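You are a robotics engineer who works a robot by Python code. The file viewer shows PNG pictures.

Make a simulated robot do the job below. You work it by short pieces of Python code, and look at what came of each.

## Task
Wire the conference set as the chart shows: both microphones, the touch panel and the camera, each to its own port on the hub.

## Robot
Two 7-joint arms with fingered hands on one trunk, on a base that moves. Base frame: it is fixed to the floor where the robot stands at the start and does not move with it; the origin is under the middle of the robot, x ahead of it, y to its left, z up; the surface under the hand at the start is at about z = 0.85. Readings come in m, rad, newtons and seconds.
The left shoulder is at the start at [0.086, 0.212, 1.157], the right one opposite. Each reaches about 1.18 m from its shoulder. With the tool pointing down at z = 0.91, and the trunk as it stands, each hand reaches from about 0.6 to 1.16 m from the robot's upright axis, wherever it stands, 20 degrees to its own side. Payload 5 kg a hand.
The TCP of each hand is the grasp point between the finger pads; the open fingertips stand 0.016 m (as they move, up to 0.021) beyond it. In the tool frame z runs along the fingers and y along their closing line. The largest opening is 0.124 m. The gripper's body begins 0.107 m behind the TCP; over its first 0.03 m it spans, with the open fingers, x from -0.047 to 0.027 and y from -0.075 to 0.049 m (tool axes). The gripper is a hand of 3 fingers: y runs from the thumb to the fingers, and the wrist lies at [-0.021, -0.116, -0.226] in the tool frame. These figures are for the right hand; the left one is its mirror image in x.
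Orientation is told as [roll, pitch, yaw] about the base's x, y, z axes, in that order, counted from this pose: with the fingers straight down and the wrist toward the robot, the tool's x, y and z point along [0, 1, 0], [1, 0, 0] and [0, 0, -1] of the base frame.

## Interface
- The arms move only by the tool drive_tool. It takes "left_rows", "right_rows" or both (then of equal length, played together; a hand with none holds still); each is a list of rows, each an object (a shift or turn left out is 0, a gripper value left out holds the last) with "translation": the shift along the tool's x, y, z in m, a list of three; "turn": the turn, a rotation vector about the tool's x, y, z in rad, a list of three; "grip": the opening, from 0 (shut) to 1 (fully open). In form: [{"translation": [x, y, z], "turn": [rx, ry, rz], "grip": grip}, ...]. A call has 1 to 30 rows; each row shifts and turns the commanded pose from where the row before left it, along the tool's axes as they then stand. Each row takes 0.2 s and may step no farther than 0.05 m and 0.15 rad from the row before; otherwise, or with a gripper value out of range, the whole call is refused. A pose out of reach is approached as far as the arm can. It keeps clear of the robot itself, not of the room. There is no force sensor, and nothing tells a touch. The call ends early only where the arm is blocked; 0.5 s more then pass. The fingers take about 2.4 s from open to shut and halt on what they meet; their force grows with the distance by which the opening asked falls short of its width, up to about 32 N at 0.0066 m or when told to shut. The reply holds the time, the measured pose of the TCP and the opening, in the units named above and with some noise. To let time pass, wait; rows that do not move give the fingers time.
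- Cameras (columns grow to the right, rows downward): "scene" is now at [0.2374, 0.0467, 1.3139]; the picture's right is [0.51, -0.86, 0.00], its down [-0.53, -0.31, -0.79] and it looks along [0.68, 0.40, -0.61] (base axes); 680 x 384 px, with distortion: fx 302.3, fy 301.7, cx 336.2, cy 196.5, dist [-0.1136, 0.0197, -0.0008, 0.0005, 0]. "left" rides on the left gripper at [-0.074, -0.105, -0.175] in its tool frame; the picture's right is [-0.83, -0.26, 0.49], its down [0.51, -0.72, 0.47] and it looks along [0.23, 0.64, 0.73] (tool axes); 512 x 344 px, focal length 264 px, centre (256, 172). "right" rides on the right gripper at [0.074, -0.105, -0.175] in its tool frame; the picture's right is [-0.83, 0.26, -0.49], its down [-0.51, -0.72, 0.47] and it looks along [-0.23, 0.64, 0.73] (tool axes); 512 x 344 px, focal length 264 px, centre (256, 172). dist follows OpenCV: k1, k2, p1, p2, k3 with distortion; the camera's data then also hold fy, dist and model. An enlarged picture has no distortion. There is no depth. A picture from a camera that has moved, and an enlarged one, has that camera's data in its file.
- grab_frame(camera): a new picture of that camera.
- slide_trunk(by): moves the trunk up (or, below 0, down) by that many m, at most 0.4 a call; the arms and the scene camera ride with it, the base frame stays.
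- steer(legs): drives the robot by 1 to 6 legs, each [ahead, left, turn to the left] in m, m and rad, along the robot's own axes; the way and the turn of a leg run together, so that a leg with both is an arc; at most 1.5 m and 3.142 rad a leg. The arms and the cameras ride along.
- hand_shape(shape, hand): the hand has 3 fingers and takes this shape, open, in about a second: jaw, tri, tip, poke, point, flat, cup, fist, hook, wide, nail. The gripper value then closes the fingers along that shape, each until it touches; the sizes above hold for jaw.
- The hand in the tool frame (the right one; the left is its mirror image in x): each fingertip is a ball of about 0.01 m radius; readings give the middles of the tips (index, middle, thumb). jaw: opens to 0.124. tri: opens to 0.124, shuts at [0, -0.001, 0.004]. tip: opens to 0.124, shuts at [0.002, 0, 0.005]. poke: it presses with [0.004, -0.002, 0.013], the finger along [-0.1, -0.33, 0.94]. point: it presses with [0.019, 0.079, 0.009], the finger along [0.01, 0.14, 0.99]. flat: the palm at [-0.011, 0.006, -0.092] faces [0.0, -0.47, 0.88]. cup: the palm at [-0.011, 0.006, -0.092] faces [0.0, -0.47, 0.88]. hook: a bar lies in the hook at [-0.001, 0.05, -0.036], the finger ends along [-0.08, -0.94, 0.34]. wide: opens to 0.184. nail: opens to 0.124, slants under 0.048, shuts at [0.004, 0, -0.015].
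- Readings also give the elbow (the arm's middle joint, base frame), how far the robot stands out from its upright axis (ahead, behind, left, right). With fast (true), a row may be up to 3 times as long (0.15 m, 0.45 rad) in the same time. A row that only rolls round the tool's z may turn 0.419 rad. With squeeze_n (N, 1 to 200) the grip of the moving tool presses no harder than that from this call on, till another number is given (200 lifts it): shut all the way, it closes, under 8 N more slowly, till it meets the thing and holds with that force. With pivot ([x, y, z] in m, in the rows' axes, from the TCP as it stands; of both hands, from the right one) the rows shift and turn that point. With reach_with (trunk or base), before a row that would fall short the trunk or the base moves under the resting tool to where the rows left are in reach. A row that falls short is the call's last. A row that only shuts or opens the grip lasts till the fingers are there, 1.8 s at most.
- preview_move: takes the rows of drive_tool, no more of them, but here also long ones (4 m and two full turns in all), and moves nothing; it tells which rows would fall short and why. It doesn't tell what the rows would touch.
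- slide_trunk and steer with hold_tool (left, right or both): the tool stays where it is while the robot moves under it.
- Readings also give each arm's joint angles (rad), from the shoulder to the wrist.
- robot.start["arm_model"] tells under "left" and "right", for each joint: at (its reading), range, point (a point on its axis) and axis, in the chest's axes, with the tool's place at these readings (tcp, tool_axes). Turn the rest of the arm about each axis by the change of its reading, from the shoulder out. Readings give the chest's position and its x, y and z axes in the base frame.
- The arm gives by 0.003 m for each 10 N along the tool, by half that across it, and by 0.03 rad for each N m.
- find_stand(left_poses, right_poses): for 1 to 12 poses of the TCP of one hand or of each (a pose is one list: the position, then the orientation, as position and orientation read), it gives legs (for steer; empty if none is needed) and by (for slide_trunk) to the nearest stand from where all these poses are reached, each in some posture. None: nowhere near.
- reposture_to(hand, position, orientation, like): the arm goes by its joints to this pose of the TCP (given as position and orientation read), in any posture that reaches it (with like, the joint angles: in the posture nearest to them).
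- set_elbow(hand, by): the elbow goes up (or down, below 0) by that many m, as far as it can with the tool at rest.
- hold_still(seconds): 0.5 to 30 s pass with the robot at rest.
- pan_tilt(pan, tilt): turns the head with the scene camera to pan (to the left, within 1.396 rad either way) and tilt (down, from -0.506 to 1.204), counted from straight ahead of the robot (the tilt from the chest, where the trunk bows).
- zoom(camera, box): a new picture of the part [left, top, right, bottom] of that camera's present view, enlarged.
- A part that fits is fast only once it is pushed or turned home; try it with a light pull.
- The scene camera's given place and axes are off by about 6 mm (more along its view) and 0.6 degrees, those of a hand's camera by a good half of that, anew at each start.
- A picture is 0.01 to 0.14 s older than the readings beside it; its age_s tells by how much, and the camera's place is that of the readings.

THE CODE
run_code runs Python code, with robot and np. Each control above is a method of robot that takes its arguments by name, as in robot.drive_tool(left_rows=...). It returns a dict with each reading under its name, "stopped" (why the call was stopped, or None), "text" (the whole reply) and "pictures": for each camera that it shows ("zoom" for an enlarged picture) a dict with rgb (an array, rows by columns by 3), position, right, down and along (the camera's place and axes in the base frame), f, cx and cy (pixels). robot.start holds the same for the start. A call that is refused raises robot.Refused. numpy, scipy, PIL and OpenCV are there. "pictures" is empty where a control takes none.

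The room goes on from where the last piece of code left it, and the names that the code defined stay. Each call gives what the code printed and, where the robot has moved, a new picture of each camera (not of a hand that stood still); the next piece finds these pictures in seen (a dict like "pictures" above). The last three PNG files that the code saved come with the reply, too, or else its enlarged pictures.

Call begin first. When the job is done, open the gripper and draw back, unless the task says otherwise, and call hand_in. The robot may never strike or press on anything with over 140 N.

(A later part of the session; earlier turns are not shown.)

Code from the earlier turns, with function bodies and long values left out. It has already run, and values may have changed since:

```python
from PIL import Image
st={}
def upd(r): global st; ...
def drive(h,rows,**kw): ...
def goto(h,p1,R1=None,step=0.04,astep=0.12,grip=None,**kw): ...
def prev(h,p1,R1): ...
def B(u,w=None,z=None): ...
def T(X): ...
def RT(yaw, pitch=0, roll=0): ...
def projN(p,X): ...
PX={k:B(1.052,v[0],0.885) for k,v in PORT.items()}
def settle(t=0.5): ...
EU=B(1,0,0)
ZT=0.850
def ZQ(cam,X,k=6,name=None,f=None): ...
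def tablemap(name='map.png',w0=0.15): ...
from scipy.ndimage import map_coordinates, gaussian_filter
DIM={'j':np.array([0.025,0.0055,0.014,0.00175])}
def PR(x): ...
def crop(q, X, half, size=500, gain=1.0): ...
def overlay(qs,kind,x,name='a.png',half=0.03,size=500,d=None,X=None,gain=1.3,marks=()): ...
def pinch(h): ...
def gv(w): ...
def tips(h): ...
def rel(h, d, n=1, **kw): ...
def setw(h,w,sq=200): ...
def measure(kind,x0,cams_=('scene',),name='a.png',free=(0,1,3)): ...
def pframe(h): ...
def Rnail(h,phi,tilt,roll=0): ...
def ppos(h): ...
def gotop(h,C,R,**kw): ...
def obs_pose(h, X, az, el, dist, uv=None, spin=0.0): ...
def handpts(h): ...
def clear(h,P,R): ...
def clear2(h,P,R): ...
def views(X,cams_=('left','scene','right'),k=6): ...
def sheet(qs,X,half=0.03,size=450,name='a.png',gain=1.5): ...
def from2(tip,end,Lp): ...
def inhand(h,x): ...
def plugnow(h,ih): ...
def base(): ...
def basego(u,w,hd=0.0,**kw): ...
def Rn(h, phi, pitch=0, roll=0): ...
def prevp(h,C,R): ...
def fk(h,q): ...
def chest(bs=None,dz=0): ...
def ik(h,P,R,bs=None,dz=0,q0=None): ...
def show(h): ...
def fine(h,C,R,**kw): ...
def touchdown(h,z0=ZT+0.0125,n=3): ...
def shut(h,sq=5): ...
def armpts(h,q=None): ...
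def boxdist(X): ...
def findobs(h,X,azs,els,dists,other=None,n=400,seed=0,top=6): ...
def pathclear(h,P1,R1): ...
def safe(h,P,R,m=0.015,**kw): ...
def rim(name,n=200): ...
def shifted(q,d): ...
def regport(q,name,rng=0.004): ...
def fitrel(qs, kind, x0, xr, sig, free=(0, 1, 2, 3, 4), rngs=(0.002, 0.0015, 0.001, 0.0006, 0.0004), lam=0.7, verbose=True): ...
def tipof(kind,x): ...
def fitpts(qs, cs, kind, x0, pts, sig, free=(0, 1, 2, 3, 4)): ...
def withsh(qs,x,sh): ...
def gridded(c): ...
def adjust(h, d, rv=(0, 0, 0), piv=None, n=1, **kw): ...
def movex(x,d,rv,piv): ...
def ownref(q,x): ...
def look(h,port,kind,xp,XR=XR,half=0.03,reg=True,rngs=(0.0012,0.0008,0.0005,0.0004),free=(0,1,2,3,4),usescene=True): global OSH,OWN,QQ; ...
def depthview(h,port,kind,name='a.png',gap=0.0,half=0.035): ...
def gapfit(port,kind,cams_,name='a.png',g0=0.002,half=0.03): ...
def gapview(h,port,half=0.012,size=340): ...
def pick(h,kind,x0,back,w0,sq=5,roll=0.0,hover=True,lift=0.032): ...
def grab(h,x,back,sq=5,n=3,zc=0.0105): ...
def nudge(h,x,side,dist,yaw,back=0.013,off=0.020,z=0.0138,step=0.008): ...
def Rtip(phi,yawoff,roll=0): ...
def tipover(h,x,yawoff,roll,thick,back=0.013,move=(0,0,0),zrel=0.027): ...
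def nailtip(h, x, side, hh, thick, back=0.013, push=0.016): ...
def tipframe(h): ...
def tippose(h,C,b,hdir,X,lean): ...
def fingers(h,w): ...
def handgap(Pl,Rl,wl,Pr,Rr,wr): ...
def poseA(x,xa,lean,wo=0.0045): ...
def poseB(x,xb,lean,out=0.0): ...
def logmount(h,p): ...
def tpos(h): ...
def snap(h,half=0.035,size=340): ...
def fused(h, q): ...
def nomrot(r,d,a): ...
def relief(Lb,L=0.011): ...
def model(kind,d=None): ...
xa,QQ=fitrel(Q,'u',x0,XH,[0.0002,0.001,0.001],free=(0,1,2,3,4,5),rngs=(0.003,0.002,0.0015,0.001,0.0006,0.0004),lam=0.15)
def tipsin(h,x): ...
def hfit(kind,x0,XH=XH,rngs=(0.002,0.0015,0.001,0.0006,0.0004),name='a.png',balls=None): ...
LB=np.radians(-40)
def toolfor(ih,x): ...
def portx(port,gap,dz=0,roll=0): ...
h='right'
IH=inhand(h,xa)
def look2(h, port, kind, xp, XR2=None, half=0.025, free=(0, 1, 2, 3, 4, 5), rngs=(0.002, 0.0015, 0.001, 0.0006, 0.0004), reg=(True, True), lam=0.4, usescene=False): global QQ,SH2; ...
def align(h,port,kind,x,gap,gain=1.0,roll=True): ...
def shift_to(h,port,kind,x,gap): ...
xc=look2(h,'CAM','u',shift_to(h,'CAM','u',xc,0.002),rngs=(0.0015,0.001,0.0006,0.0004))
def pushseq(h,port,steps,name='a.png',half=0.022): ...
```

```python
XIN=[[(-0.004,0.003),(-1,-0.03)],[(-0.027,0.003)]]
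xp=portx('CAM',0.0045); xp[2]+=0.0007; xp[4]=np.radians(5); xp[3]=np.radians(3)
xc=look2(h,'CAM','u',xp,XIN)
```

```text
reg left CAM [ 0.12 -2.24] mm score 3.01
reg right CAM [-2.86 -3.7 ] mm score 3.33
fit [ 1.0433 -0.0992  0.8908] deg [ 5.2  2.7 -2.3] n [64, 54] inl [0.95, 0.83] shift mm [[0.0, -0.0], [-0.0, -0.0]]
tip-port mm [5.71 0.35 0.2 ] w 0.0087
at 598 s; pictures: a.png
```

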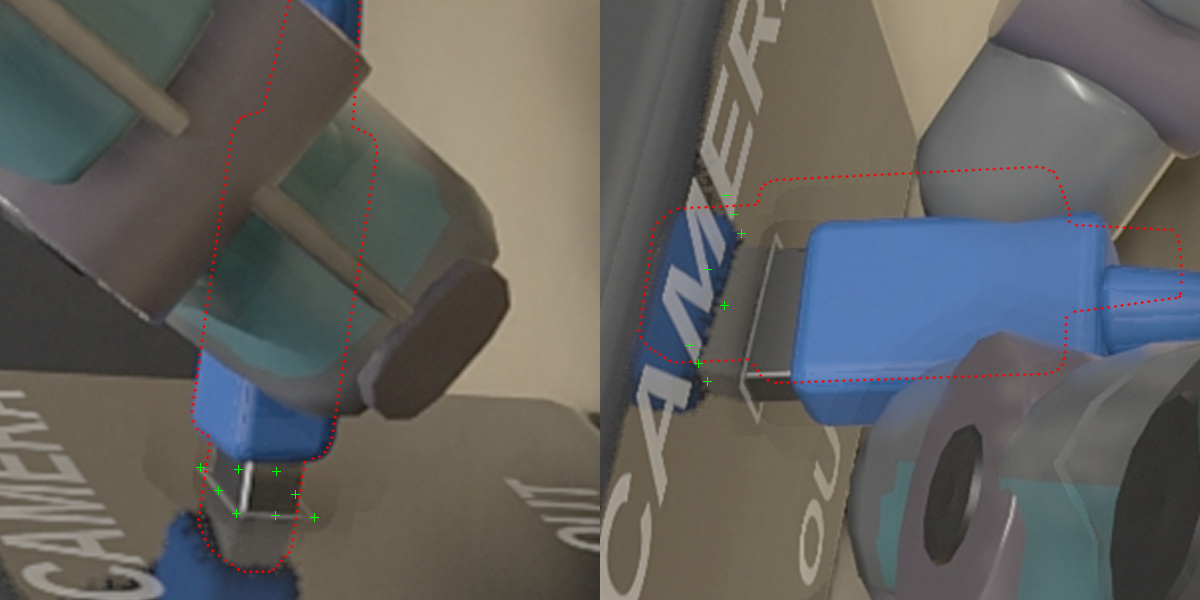

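```python
def regport(q,name,rng=0.004,c0=(0,0)):
    g=q['rgb'].astype(float).mean(2); g=gaussian_filter(g,0.8)-gaussian_filter(g,3); g=np.clip(g,-3,6)
    uv=projN(q,rim(name))-0.5; sc=q['f']/((PX[name]-q['position'])@q['along']); n=rng*sc
    best=np.array(c0,float)
    for st_,r in((1,n),(0.2,1.2)):
        s=np.arange(-r,r+1e-6,st_); D=np.stack(np.meshgrid(s+best[0],s+best[1]),-1).reshape(-1,2)
        v=map_coordinates(g,[uv[None,:,1]+D[:,1:],uv[None,:,0]+D[:,:1]],order=1).mean(1); best=D[np.argmax(v)]
    print('reg',q['cam'],name,(best/sc*1000).round(2),'mm score',v.max().round(2)); return best
def look2(h,port,kind,xp,XR2=None,half=0.025,free=(0,1,2,3,4,5),rngs=(0.002,0.0015,0.001,0.0006,0.0004),reg=(True,True),lam=0.4,usescene=False,rr=(0.004,0.0022)):
    global QQ,SH2
    o='left' if h=='right' else 'right'; X=PX[port]-0.016*EU
    Q=[fused(o,ZQ(o,X,6)),fused(h,ZQ(h,X,5))]
    SH2=[regport(q,port,rr[i]) if reg[i] else SH2[i] for i,q in enumerate(Q)]
    Q=[shifted(q,s) for q,s in zip(Q,SH2)]
    XR2=XR2 or [[(-0.006,1),(-1,-0.03)],[(-0.012,1)]]; sig=[0.00005 if reg[0] else 0.0006,0.00005 if reg[1] else 0.0006]
    if usescene: Q.append(ZQ('scene',X,6)); XR2=XR2+[usescene]; sig.append(0.0003)
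    x,QQ=fitrel(Q,kind,xp,XR2,sig,free=free,rngs=rngs,lam=lam)
    P,Rp=PR(x)
    print('tip-port mm',(T(tipof(kind,x)-PX[port])*1000).round(2),'gap',round((T(PX[port])[0]-x[0])*1000,2),'at pinch',(T(P-0.018*Rp[:,0]-PX[port])*1000).round(2),'w',st[h+'_grip_width'])
    overlay(QQ,kind,x,'a.png',half=half,size=600 if len(Q)==2 else 450,X=X,gain=1.6,marks=list(rim(port,8)))
    return x
xc=look2(h,'CAM','u',xc,XIN)
```

```text
reg left CAM [ 0.12 -2.24] mm score 2.95
reg right CAM [ 1.46 -0.49] mm score 3.25
fit [ 1.0432 -0.0988  0.8909] deg [ 3.8  3.  -2.3] n [63, 126] inl [0.94, 0.93] shift mm [[-0.0, -0.01], [-0.01, 0.0]]
tip-port mm [5.69 0.53 0.29] gap 3.78 at pinch [-21.71  -1.3    1.73] w 0.0087
at 598 s; pictures: a.png
```

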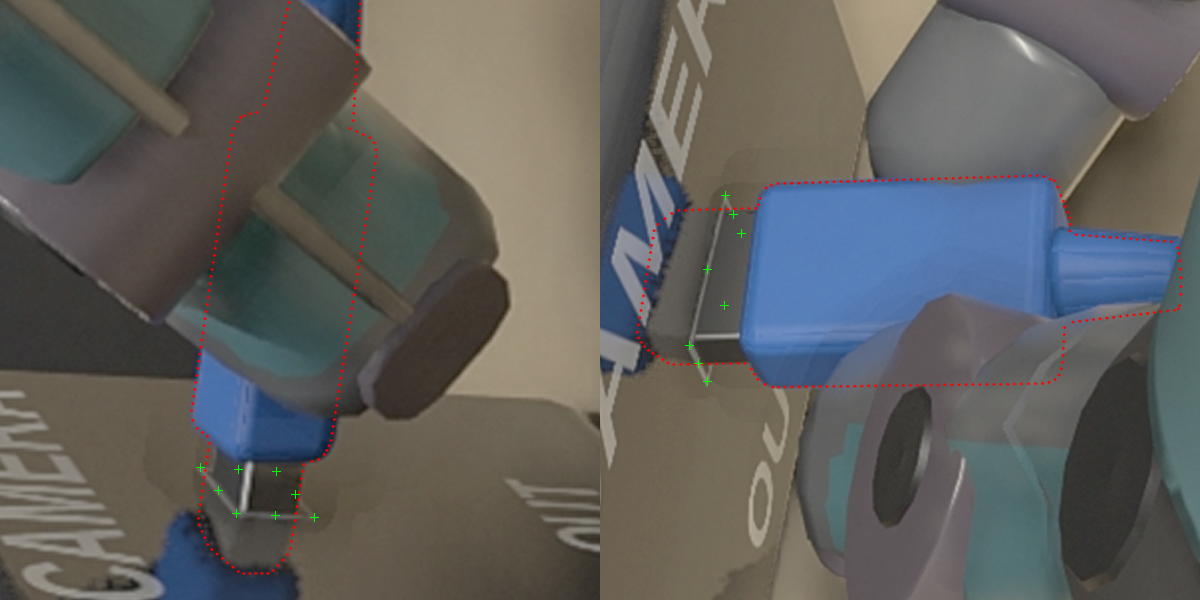

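```python
adjust(h,[0,0.0016,-0.002],n=3); pushseq(h,'CAM',[0,0.002,0.002])
```

```text
0 [ 1.0281 -0.0974  0.8892] 0.0082 [0.0026, 0.0148, 0.0052] [-0.0001, -0.0154, 0.003]
0.002 [ 1.0291 -0.0968  0.8911] 0.0082 [0.0026, 0.0148, 0.0052] [-0.0001, -0.0154, 0.003]
0.002 [ 1.0294 -0.0967  0.8905] 0.0081 [0.0026, 0.0148, 0.0052] [-0.0001, -0.0154, 0.003]
at 602 s; pictures: scene, a.png
```

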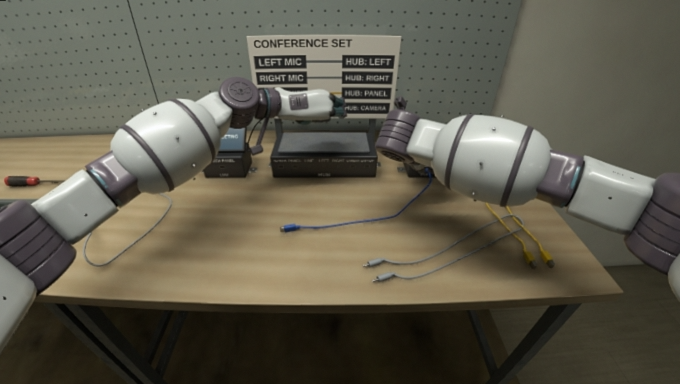

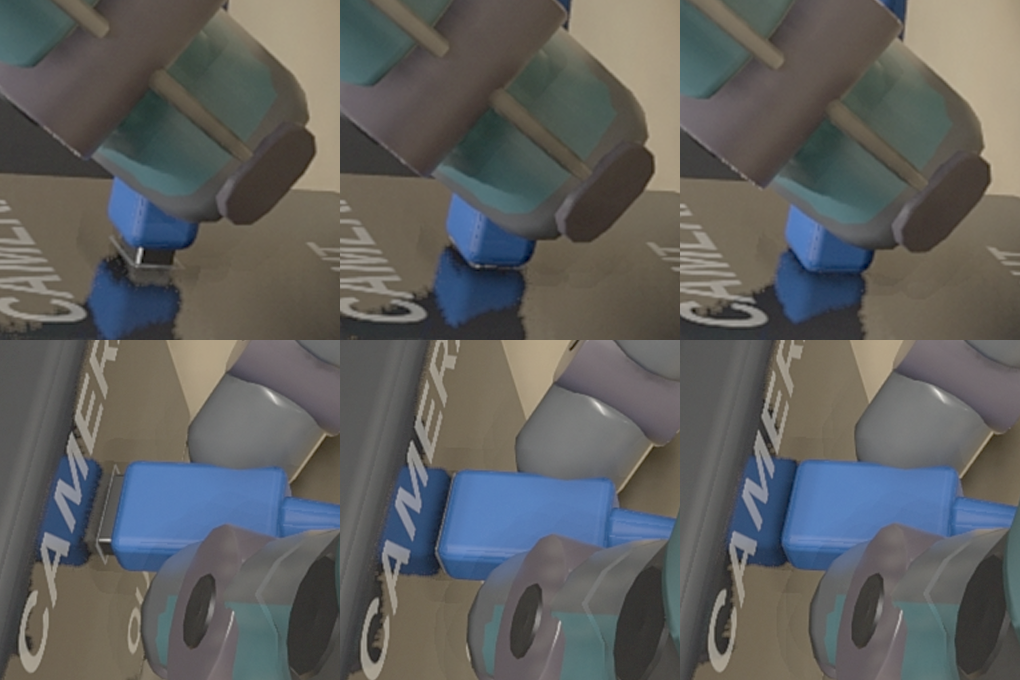

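```python
pushseq(h,'CAM',[0.0015,-0.007,-0.002],'b.png')
setw(h,0.026); drive(h,[{'translation':[0,0,-0.008]}]*4); settle()
X=PX['CAM']-0.012*EU
Image.fromarray(np.hstack([crop(ZQ('left',X),X,0.022,500,1.6)['rgb'],crop(ZQ(h,X,4),X,0.025,500,1.6)['rgb']])).save('a.png')
```

```text
0.0015 [ 1.0299 -0.0966  0.8907] 0.0081 [0.0026, 0.0148, 0.0052] [-0.0015, -0.0154, 0.0031]
-0.007 [ 1.0284 -0.097   0.89  ] 0.0095 [0.0031, 0.0152, 0.006] [0.0013, -0.015, 0.003]
-0.002 [ 1.028  -0.0967  0.889 ] 0.0094 [0.0019, 0.0143, 0.0049] [0.0018, -0.0167, 0.0026]
at 611 s; pictures: scene, right, b.png, a.png
```

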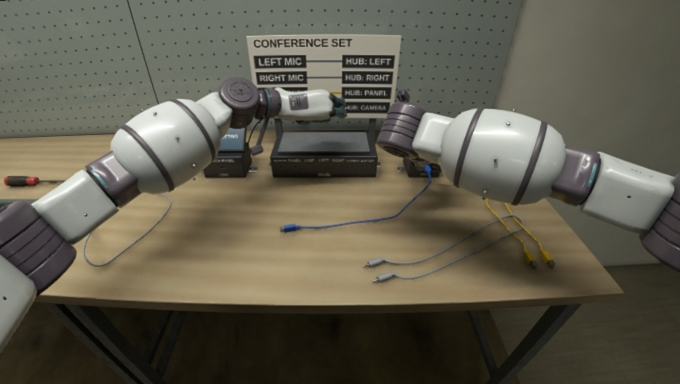

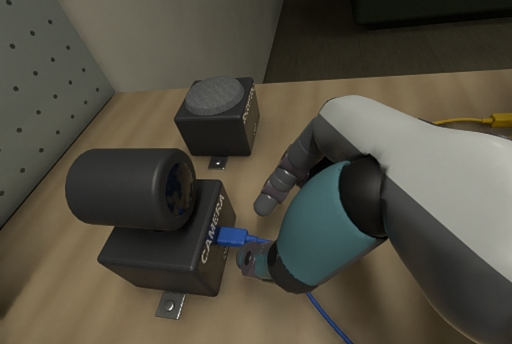

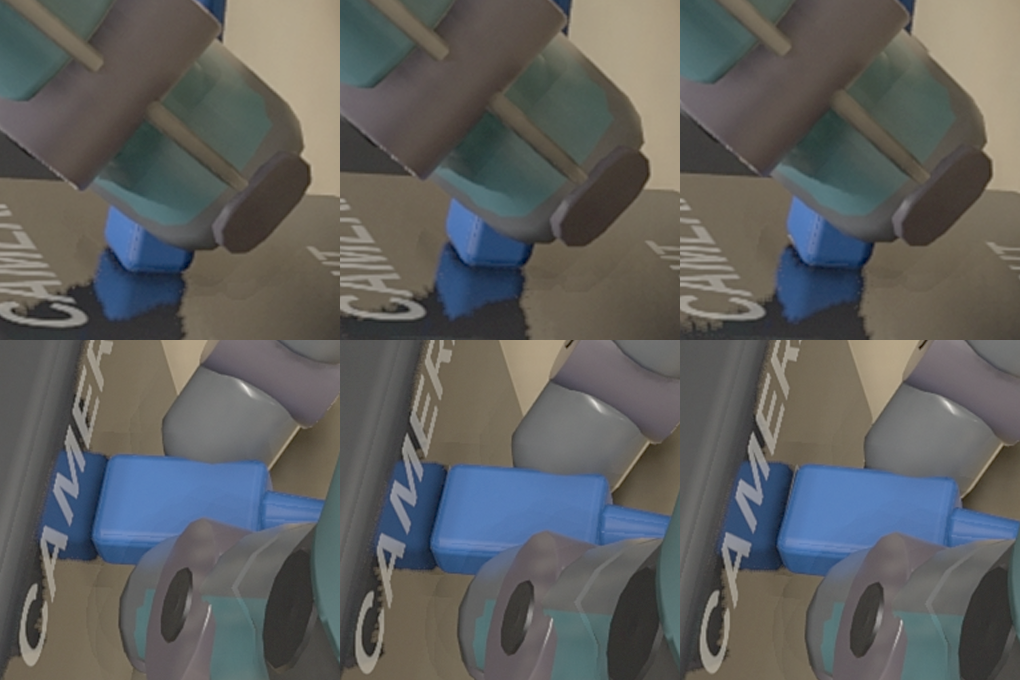

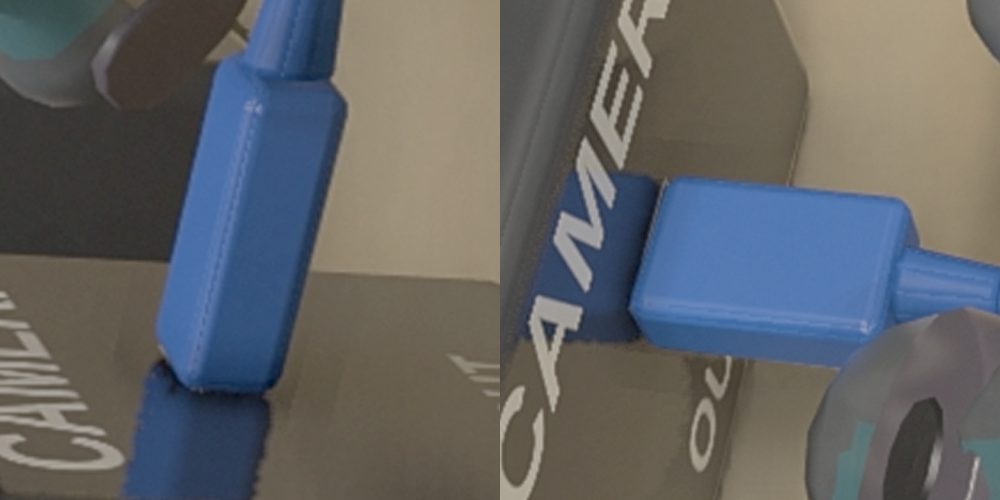

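```python
rel('right',[-0.05,-0.03,0.08],4); safe('right',B(0.78,-0.30,1.08),RT(0.0))
rel('left',[-0.15,0.12,0.05],6); safe('left',B(0.80,0.55,1.05),RT(0.0)); settle()
tablemap(w0=0.2); q=ZQ('scene',B(0.83,0.27,0.856),6,'a.png')
```

```text
at 622 s; pictures: scene, right, left, map.png, a.png
```

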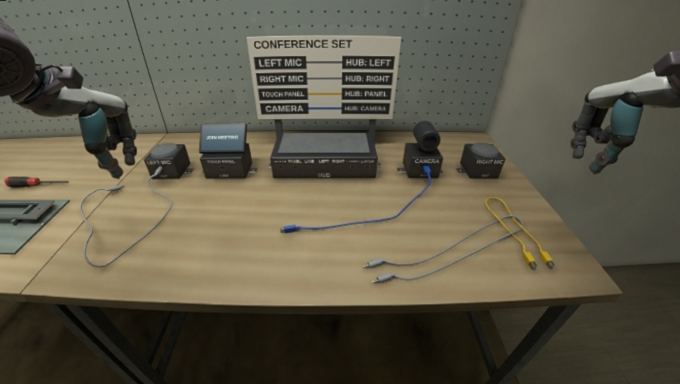

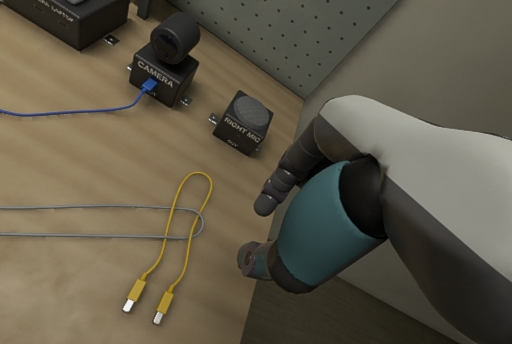

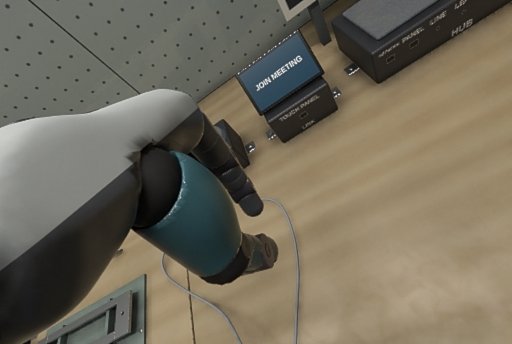

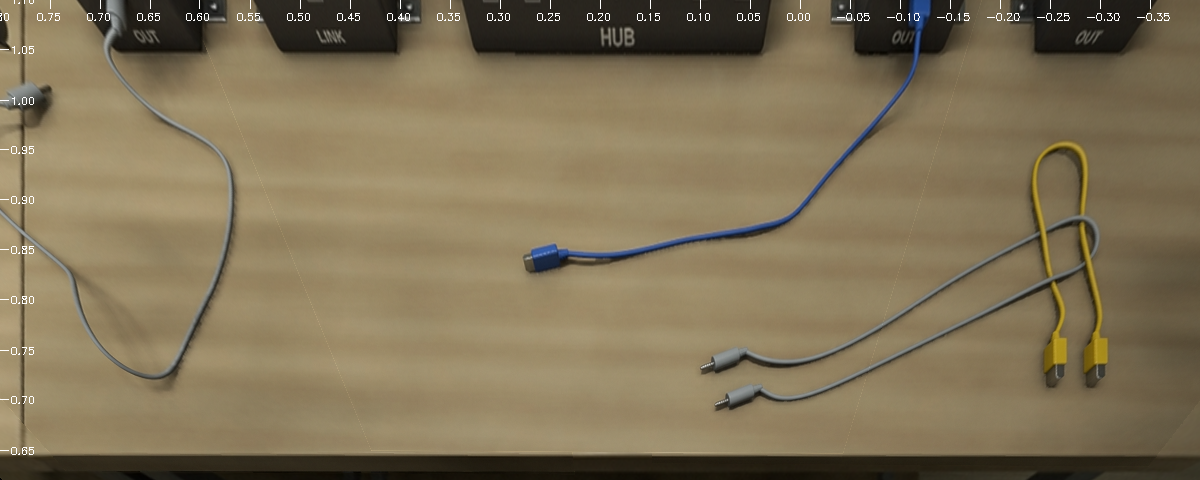

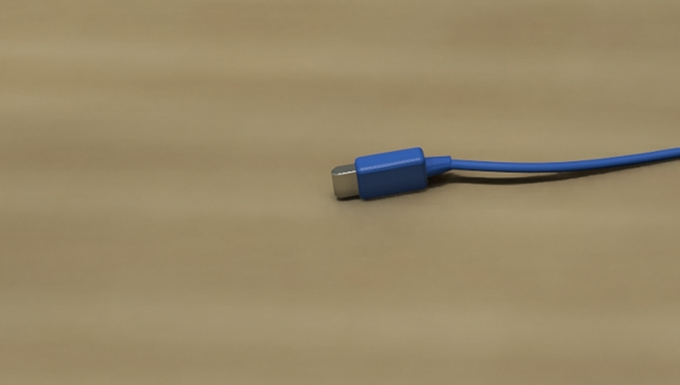

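```python
def prepA(kind,x0,lean=15):
    h='left'; thick=DIM[kind][2]
    if st[h+'_shape']!='tip': upd(robot.hand_shape(shape='tip',hand=h))
    setw(h,thick+0.011)
    x=np.array(x0,float); PA,RA=poseA(x,0.02,np.radians(lean),0.005)
    safe(h,PA+[0,0,0.06],RA); settle()
    X=B(x[:3]); Q=[ZQ('scene',X,6),fused(h,ZQ(h,X,4))]
    x,QQ=fitrel(Q,kind,x,[[(-1,1)],[(-1,1)]],[0.0002,0.001],free=(0,1,2,3,4,5),rngs=(0.004,0.003,0.002,0.001,0.0006,0.0004),lam=0.15)
    overlay(QQ,kind,x,'a.png',half=0.035,size=450); return x
xb2=measure('u',[0.834,0.268,ZT+0.008,np.radians(105),0,np.pi/2],('scene',),None)
xb2=prepA('u',xb2)
```

```text
fit [0.8331 0.2656 0.858 ] deg [104.7   0.   90. ] n [150] inl [0.91] 
fit [0.8341 0.266  0.8571] deg [104.4  -0.1  92.6] n [271, 264] inl [0.92, 0.93] shift mm [[-0.05, 0.01], [0.73, 0.17]]
at 625 s; pictures: scene, left, a.png
```

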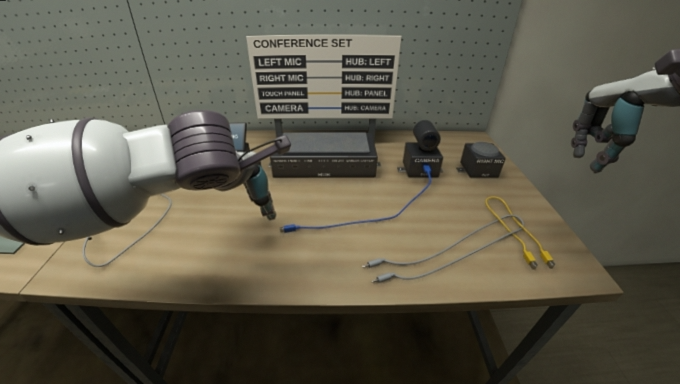

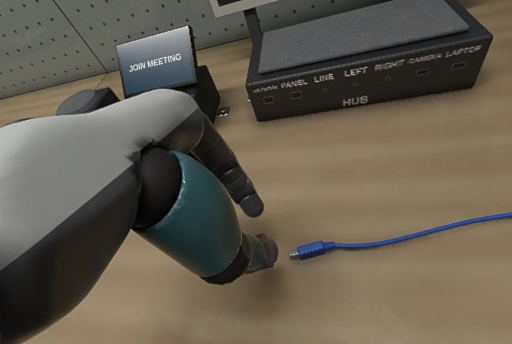

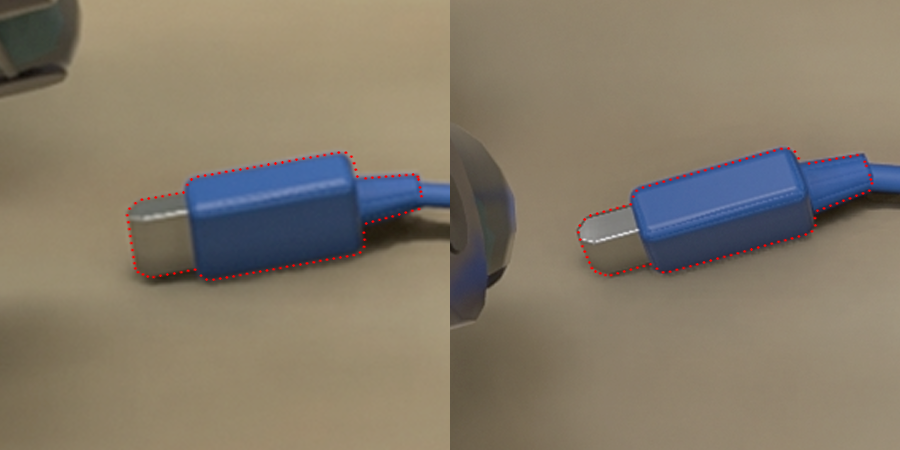

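```python
print(base(),st['trunk travel left (down, up)'])
xh=np.array([0.89,0.22,1.0,np.pi/2,0,np.radians(40)])
for bs in [[0.10,0.16,0],[0.10,0.33,0],[0.05,0.33,0],[0.05,0.42,0]]:
    print(bs)
    for n,hh,(P,R),q0 in [('pick','left',poseA(xb2,-0.0045,np.radians(15)),None),('hA','left',poseA(xh,-0.0045,np.radians(15)),[1.84,0.87,-1.47,2.2,-0.24,-1.2,1.8]),('hB','right',poseB(xh,-0.02,LB),[2.05,0.54,-1.23,1.43,1.68,-1.43,1.4]),('ins','right',toolfor(IH,portx('CAMERA',0.03)),[1.95,0.6,-1.53,1.6,0.56,-1.86,2.8])]:
        q_,e,pts=ik(hh,P,R,bs,0,q0); print('  ',n,q_.round(2),round(e,2),pts.round(2).ravel())
```

```text
[ 0.0964  0.1587 -0.008 ] [-0.355, 0.208]
[0.1, 0.16, 0]
   pick [ 1.93  0.84 -1.51  2.09  0.75 -1.36  1.75] 0.0 [0.52 0.71 1.09 0.7  0.3  1.08]
   hA [ 1.81  0.85 -1.49  2.21 -0.29 -1.2   1.82] 0.0 [0.51 0.71 1.05 0.64 0.29 1.04]
   hB [ 1.99  0.56 -1.25  1.52  1.63 -1.36  1.45] 0.0 [ 0.61 -0.28  1.11  0.89  0.05  1.21]
   ins [ 1.98  0.28 -1.57  1.45  0.62 -2.01  2.94] 0.0 [ 0.65 -0.15  1.08  0.85  0.24  1.05]
[0.1, 0.33, 0]
   pick [ 1.94  0.49 -1.53  1.96  0.72 -1.53  1.9 ] 0.0 [0.62 0.73 1.08 0.7  0.3  1.08]
   hA [ 1.82  0.47 -1.51  2.06 -0.29 -1.42  1.75] 0.0 [0.61 0.73 1.02 0.64 0.29 1.04]
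   hB [ 1.96  0.8  -1.2   1.53  1.73 -1.42  1.23] 0.0 [ 0.54 -0.2   1.11  0.89  0.05  1.21]
   ins [ 1.91  0.59 -1.48  1.63  0.52 -1.93  2.8 ] 0.0 [ 0.6  -0.12  1.07  0.85  0.24  1.05]
[0.05, 0.33, 0]
   pick [ 1.95  0.46 -1.52  1.83  0.73 -1.45  1.83] 0.0 [0.57 0.72 1.08 0.7  0.3  1.08]
   hA [ 1.84  0.46 -1.5   1.95 -0.27 -1.32  1.77] 0.0 [0.56 0.72 1.03 0.64 0.29 1.04]
   hB [ 1.98  0.71 -1.2   1.36  1.72 -1.44  1.14] 0.0 [ 0.52 -0.17  1.11  0.89  0.05  1.21]
   ins [ 1.94  0.52 -1.5   1.46  0.53 -1.84  2.76] 0.0 [ 0.56 -0.09  1.08  0.85  0.24  1.05]
[0.05, 0.42, 0]
   pick [ 1.96  0.28 -1.53  1.71  0.73 -1.5   1.87] 0.0 [0.6  0.73 1.08 0.7  0.3  1.08]
   hA [ 1.85  0.27 -1.51  1.82 -0.28 -1.38  1.76] 0.0 [0.59 0.73 1.03 0.64 0.29 1.04]
   hB [ 1.97  0.8  -1.18  1.3   1.76 -1.49  1.01] 0.0 [ 0.49 -0.11  1.11  0.89  0.05  1.21]
   ins [ 1.94  0.66 -1.51  1.5   0.53 -1.75  2.71] 0.0 [ 0.53 -0.06  1.09  0.85  0.24  1.05]
at 625 s; pictures: none, as the robot has not moved
```

```python
rel('left',[0,0,0.06],2); basego(0.06,0.34)
def pickA(kind,x,lean=15,xa=-0.0045,zt=0.0128):
    h='left'; x=x.copy(); x[2]=ZT+DIM[kind][1]/2; x[4]=0; x[5]=np.pi/2
    PA,RA=poseA(x,xa,np.radians(lean),zt-DIM[kind][1]/2)
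    goto(h,PA+[0,0,0.04],RA); drive(h,[{}]); goto(h,PA+[0,0,0.016],RA,step=0.012); settle(); goto(h,PA+[0,0,0.014],RA); settle(); goto(h,PA+[0,0,0.003],RA,step=0.004); settle()
    zs=[tpos(h)[2]-ZT]
    for i in range(5):
        rel(h,[0,0,-0.0015]); zs.append(tpos(h)[2]-ZT)
        if zs[-1]<zt-0.0003 or (i>1 and zs[-3]-zs[-1]<0.001): break
    print('down',np.array(zs),tipsin(h,x).tolist())
    shut(h,5); ims=[snap(h)]
    rel(h,[0,0,0.03],4); drive(h,[{'grip':0.0}]*2,squeeze_n=8); ims.append(snap(h)); print(st[h+'_grip_width'])
    return ims
xb2=prepA('u',xb2)
ims=pickA('u',xb2)
PH,RH=poseA(xh,-0.0045,np.radians(15),0.005)
rel('left',[0,-0.01,0.06],4); safe('left',PH,RH,step=0.02,astep=0.08); ims.append(snap('left'))
Image.fromarray(np.hstack(ims)).save('b.png')
def bringB(kind,xh):
    if st['right_shape']!='tip': upd(robot.hand_shape(shape='tip',hand='right'))
    setw('right',DIM[kind][1]+0.011)
    PB,RB=poseB(xh,-0.019,LB,0.035)
    for P_ in (PB+B(0,-0.12,0.03),PB):
        t=prev('right',P_,RB); assert t.startswith('every'),t
        goto('right',P_,RB,step=0.03)
    settle()
    return hfit(kind,xh,rngs=(0.004,0.003,0.002,0.0015,0.001,0.0006,0.0004))
xa=bringB('u',xh)
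```

```text
base [ 0.0615  0.3365 -0.009 ]
fit [0.8349 0.2647 0.8565] deg [104.5  -0.2  92.6] n [248, 268] inl [0.93, 0.96] shift mm [[0.0, 0.03], [-0.47, -0.1]]
down [0.0157 0.0148 0.0132 0.0139] [[-3.6, 6.6, 20.8], [-5.1, 7.2, -18.5]]
shut [0.0046, 0.0037, 0.0037, 0.0037] [[-0.0027, 0.0109, 0.0057], [0.0137, -0.003, -0.0692], [-0.0016, -0.0131, 0.0025]] 0.0337
0.0029
fit [0.8885 0.2218 0.9997] deg [92.1 -3.  42.6] n [69, 134, 88] inl [0.83, 0.98, 0.92] shift mm [[0.04, -0.02], [0.25, -0.1], [-1.03, -0.21]]
L tips [[-6.6, 3.7, 13.4], [-6.1, 3.2, -13.5]] R tips [[-48.1, -17.2, 29.0], [-43.1, 30.4, 26.4]] w 0.0022 0.0271
at 657 s; pictures: scene, right, left, b.png, a.png
```

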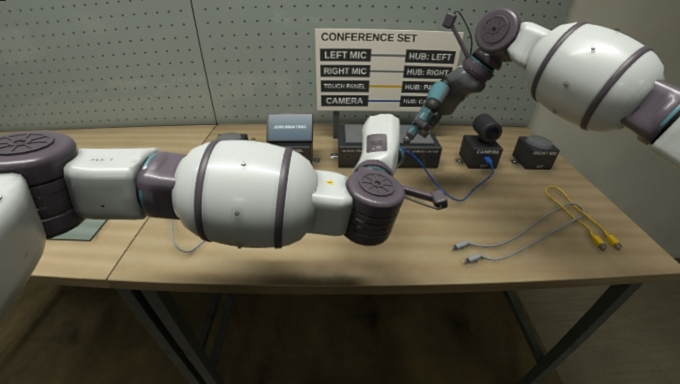

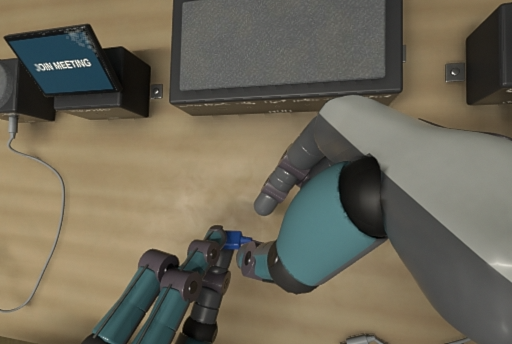

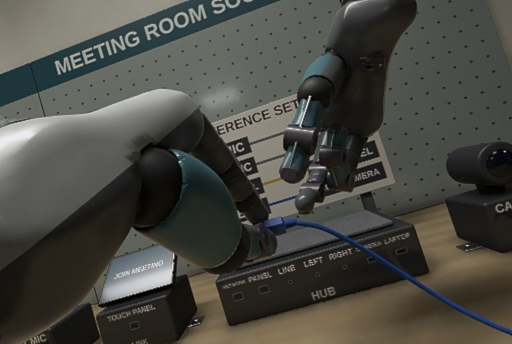

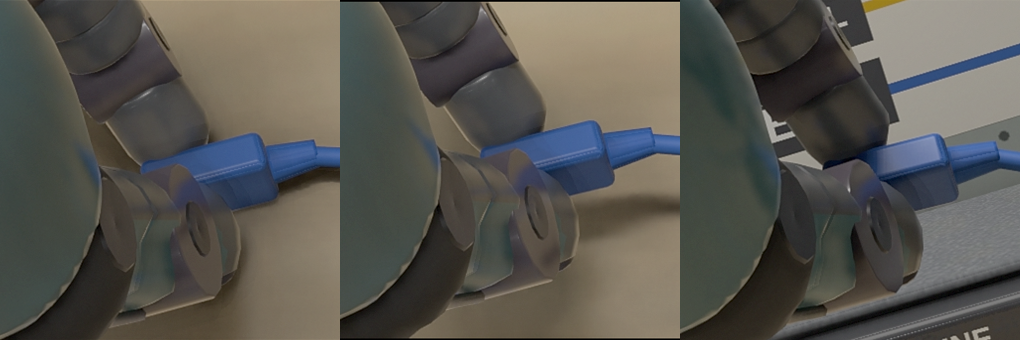

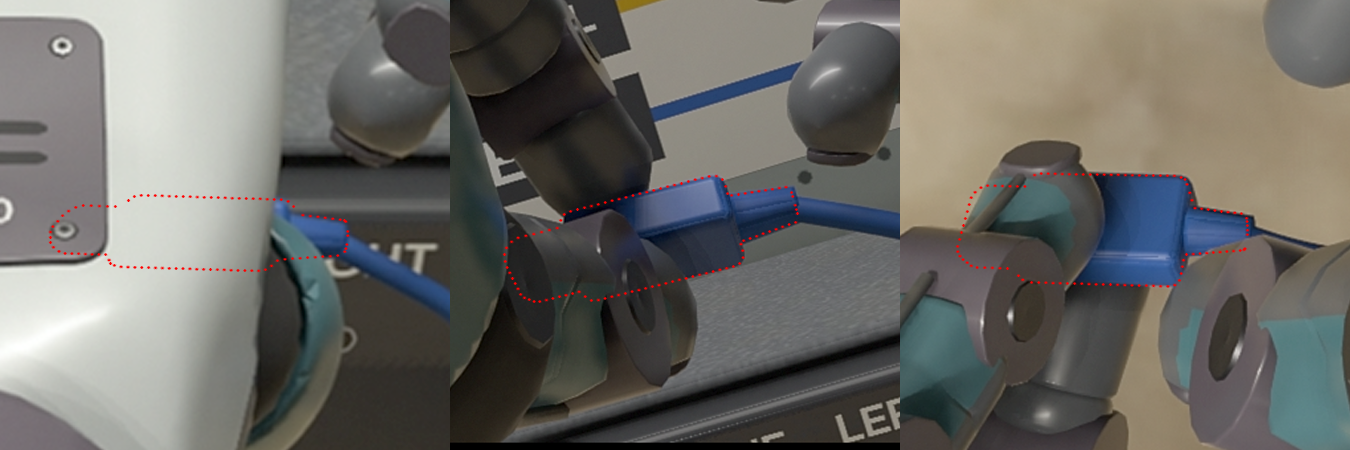

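```python
xa=hfit('u',xa,[[(-1,-0.028)],[(-1,-0.014)],[(-1,-0.014)]],name='b.png')
P1,RB=poseB(xa,-0.0205,LB,0.022); P2,_=poseB(xa,-0.0205,LB,0.0)
goto('right',P1,RB,step=0.01); drive('right',[{}]); goto('right',P2,RB,step=0.005); settle()
print('by old fit',tipsin('right',xa).tolist())
xa2=hfit('u',xa,[[(-1,-0.029)],[(-1,-0.022)],[(-1,-0.014)]])
```

```text
fit [0.8887 0.2218 0.9999] deg [91.4 -3.3 42.3] n [42, 127, 118] inl [0.95, 0.97, 0.94] shift mm [[0.03, -0.03], [0.24, -0.01], [-1.0, -0.19]]
L tips [[-6.5, 3.6, 13.2], [-6.3, 3.2, -13.8]] R tips [[-47.7, -17.5, 29.2], [-42.9, 30.1, 26.8]] w 0.0022 0.0271
by old fit [[-21.3, -24.2, -0.9], [-19.3, 23.6, -1.1]]
fit [0.8906 0.2215 1.0015] deg [90.7 -6.5 50. ] n [46, 79, 140] inl [0.72, 0.91, 0.88] shift mm [[0.0, -0.02], [0.12, 0.11], [-0.22, -0.15]]
L tips [[-5.3, 6.3, 9.8], [-6.5, 2.3, -16.8]] R tips [[-21.9, -23.4, 0.9], [-18.5, 23.9, -5.7]] w 0.0022 0.0271
at 661 s; pictures: scene, right, b.png, a.png
```

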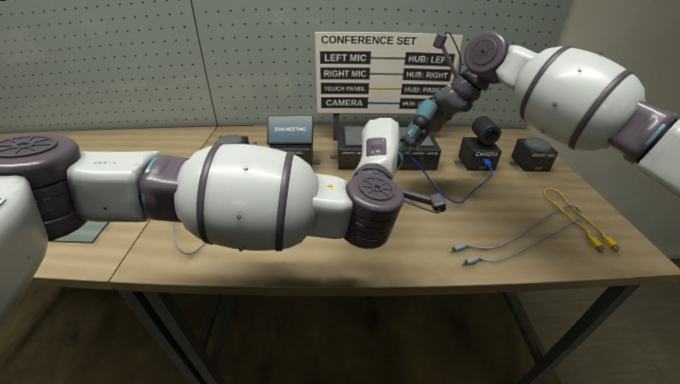

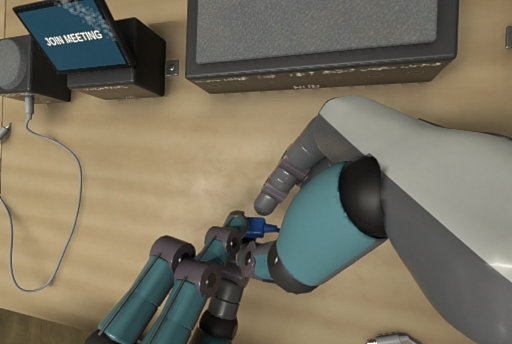

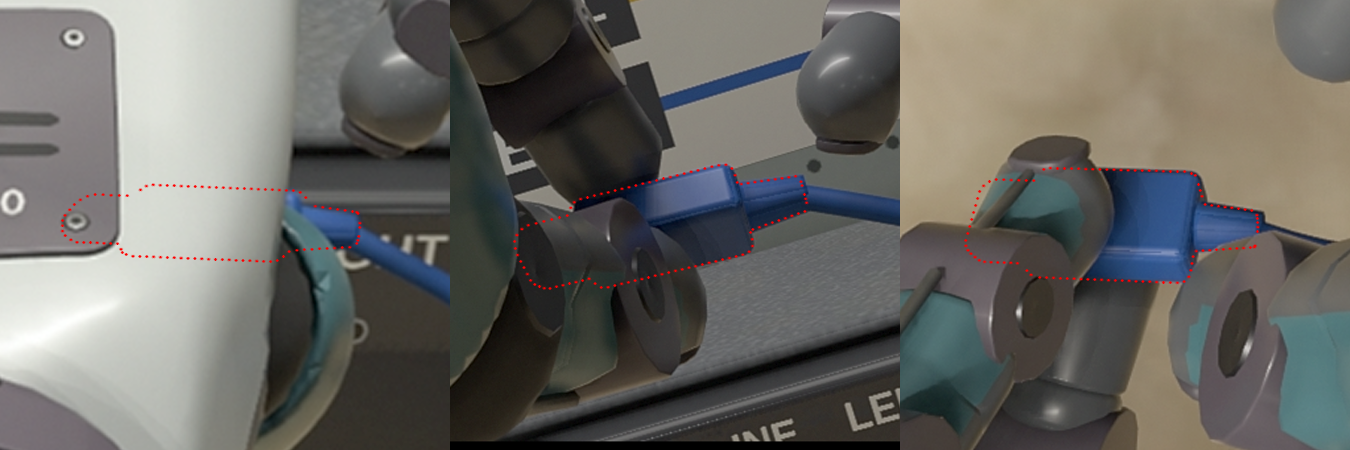

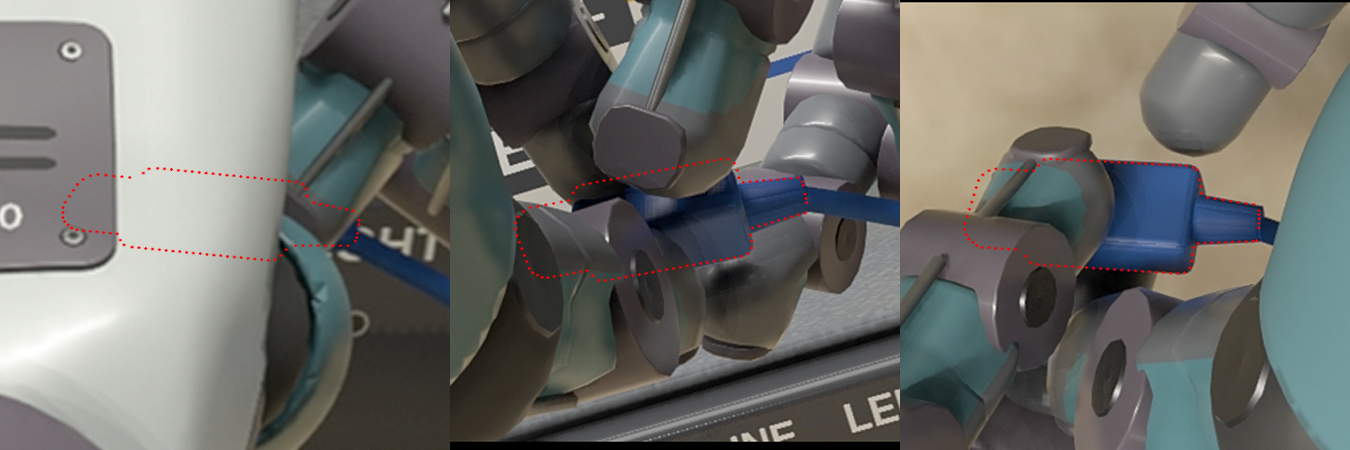

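```python
def swap(kind,xa):
    shut('right',5); ims=[snap('right')]
    assert st['right_grip_width']>DIM[kind][1]-0.008
    drive('left',[{'grip':gv(DIM[kind][2]+0.012)}],squeeze_n=200); drive('left',[{}]*2); print(st['left_grip_width'],st['right_grip_width']); ims.append(snap('right'))
    drive('left',[{'translation':[0.004,0,-0.01]}]*4); drive('right',[{'grip':0.0}]*2,squeeze_n=10); settle(); ims.append(snap('right')); print(st['right_grip_width'],st['right_fingertips'])
    Image.fromarray(np.hstack(ims)).save('b.png')
    return hfit(kind,xa,[[],[(-1,-0.02),(-0.008,1)],[(-0.012,1)]])
xa=swap('u',xa)
```

```text
shut [0.0127, 0.0127, 0.0127, 0.0127] [[0.0025, 0.0144, 0.0056], [-0.012, -0.0036, -0.0688], [0.0002, -0.0165, 0.0029]] 0.1602
0.0212 0.0128
0.0118 [[0.0031, 0.0136, 0.005], [-0.012, -0.003, -0.0704], [0.0002, -0.0165, 0.0029]]
code48:55: RuntimeWarning: Mean of empty slice.
  if verbose: print('fit',x[:3],'deg',np.degrees(x[3:]).round(1),'n',[int((I==i).sum()) for i in range(len(qs))],'inl',[round(float((np.abs(r[I==i])<0.16).mean()),2) for i in range(len(qs))],'shift mm',(sh*1000).round(2).tolist())
numpy/_core/_methods.py:144: RuntimeWarning: invalid value encountered in scalar divide
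  ret = ret.dtype.type(ret / rcount)
fit [0.8906 0.2209 0.9996] deg [90.3 -4.5 42.9] n [0, 189, 131] inl [nan, 0.9, 0.98] shift mm [[0.0, 0.0], [-0.26, -1.2], [0.3, 1.15]]
L tips [[24.9, 39.4, 14.2], [20.3, 35.8, -28.2]] R tips [[-18.9, -13.0, -0.5], [-19.5, 17.3, -0.7]] w 0.0212 0.0118
at 669 s; pictures: scene, right, left, b.png, a.png
```

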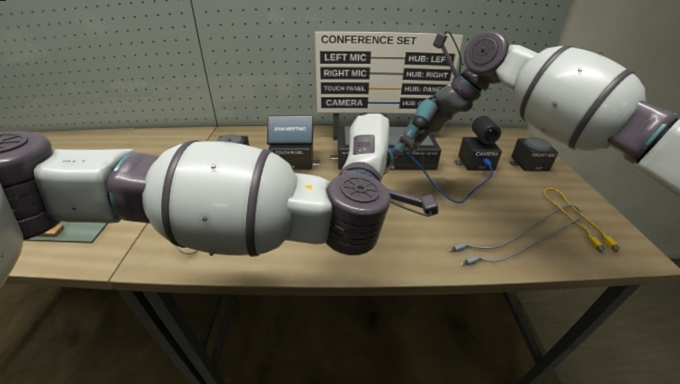

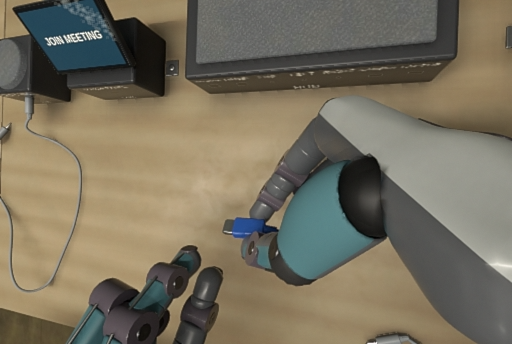

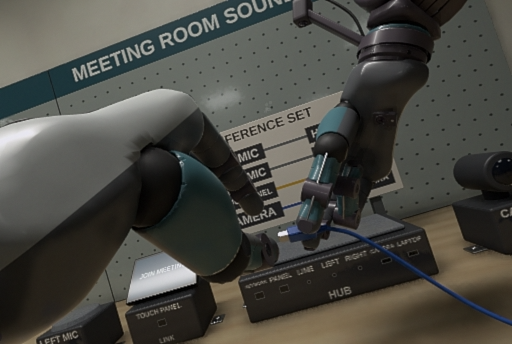

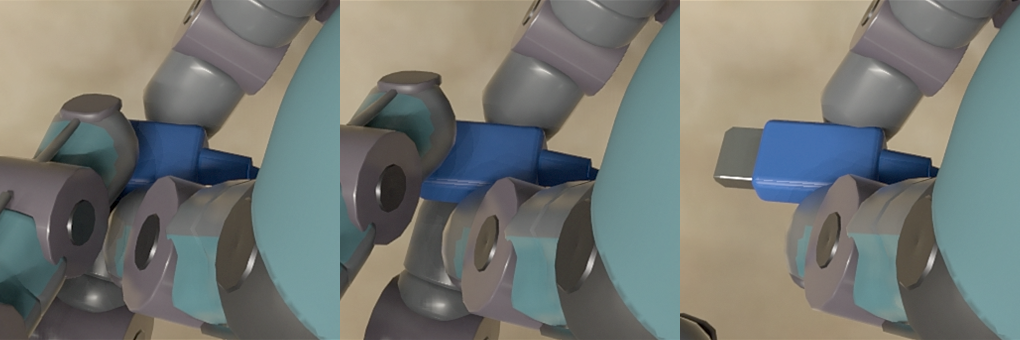

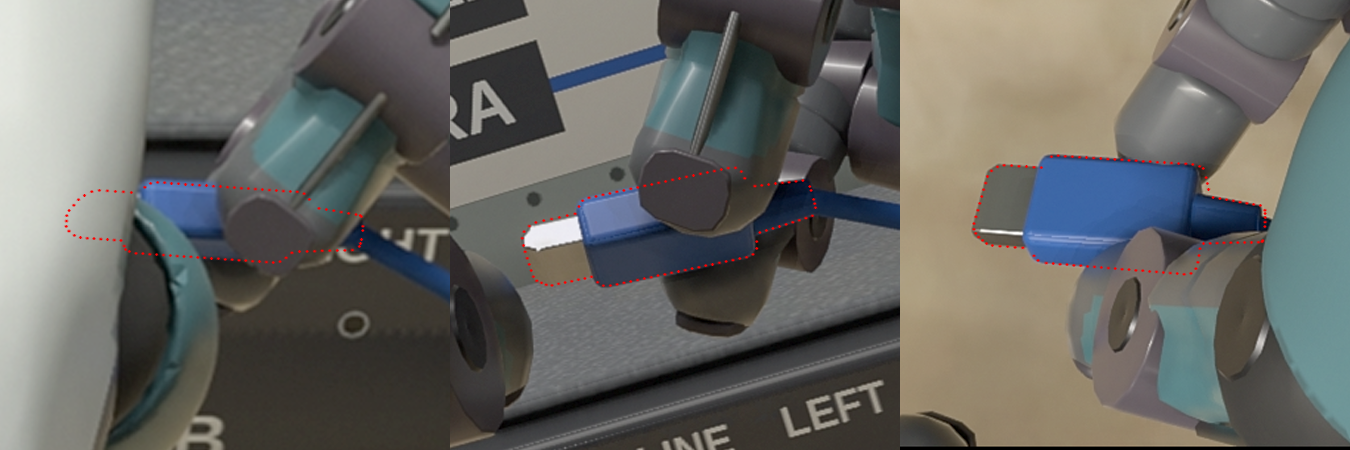

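```python
import warnings; warnings.filterwarnings('ignore')
h='right'; IH=inhand(h,xa); print(IH[0])
rel('left',[-0.03,0.15,0.03],5); safe('left',B(0.76,0.70,1.10),RT(0,-0.3))
P1,R1=toolfor(IH,np.array([0.92,0.15,0.96,np.radians(45),0,np.radians(15)]))
P,R=toolfor(IH,portx('CAMERA',0.05,0.004))
print(prev(h,P1,R1)[:30]); goto(h,P1,R1,step=0.02,astep=0.08); print(prev(h,P,R)[:30]); goto(h,P,R,step=0.015,astep=0.08); settle(); show(h)
cand=findobs('left',PX['CAMERA']-0.01*EU,(101,107),(8,16),(0.33,0.5),other=toolfor(IH,portx('CAMERA',0.0)),n=800)
```

```text
[ 0.017  -0.0012  0.0156]
every row is in reach
right fi
every row is in reach
right fi
right pinch [0.9703 0.1032 0.9113] w 0.0095 q [2.03, 0.595, -1.623, 1.585, 0.639, -1.801, 2.843] elbow [ 0.56  -0.113  1.111]
(np.float64(102.0), np.float64(11.0), 0.47, array([299., 273.]), 1.21, np.float64(0.054), np.float64(0.065)) [0.935 0.34  0.939] [ 2.36  0.59 -2.12  1.38 -0.11  0.84 -0.23] 0.088
(np.float64(106.0), np.float64(14.0), 0.49, array([391., 257.]), 0.81, np.float64(0.04), np.float64(0.056)) [0.982 0.366 1.055] [ 2.18  0.6  -1.85  1.1   0.37  1.09  0.59] 0.067
(np.float64(105.0), np.float64(11.0), 0.48, array([415., 214.]), 1.41, np.float64(0.036), np.float64(0.055)) [0.99  0.372 1.057] [ 2.14  0.64 -1.79  1.17  0.35  1.01  0.28] 0.075
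at 680 s; pictures: scene, right, left
```

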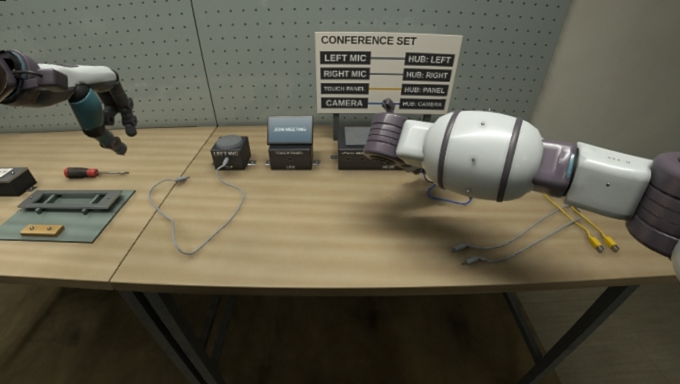

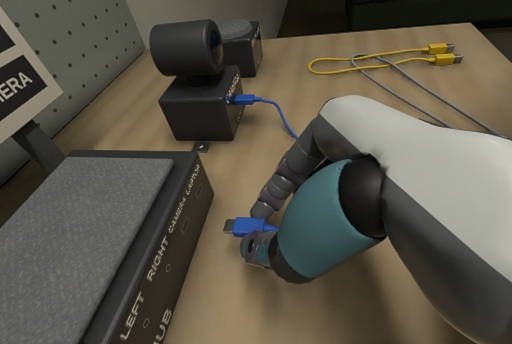

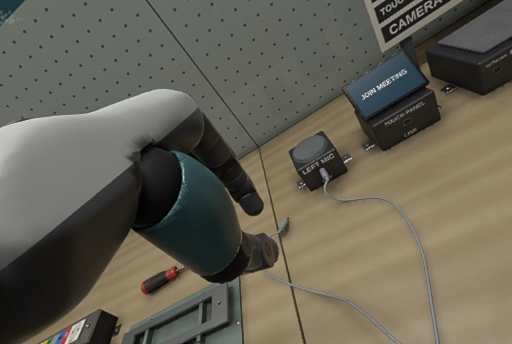

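```python
P,R=cand[0]
safe('left',P+B(-0.03,0.15,0.10),R); safe('left',P,R)
P,R=toolfor(IH,portx('CAMERA',0.0095+0.009,0.0)); goto(h,P,R,step=0.008); settle(); show(h)
xc=look2(h,'CAMERA','u',plugnow(h,IH),rngs=(0.003,0.002,0.0015,0.001,0.0006,0.0004))
```

```text
right pinch [0.9966 0.1062 0.9045] w 0.0109 q [2.023, 0.553, -1.609, 1.487, 0.628, -1.768, 2.808] elbow [ 0.57  -0.096  1.103]
reg left CAMERA [-1.19 -1.03] mm score 5.56
reg right CAMERA [2.03 0.71] mm score 5.99
fit [1.0275 0.105  0.8875] deg [0.2 3.7 0.7] n [114, 122] inl [0.82, 0.97] shift mm [[-0.0, 0.0], [0.0, 0.0]]
tip-port mm [-9.93  1.41 -3.36] gap 19.41 at pinch [-37.37   1.31  -1.58] w 0.0109
at 689 s; pictures: scene, right, left, a.png
```

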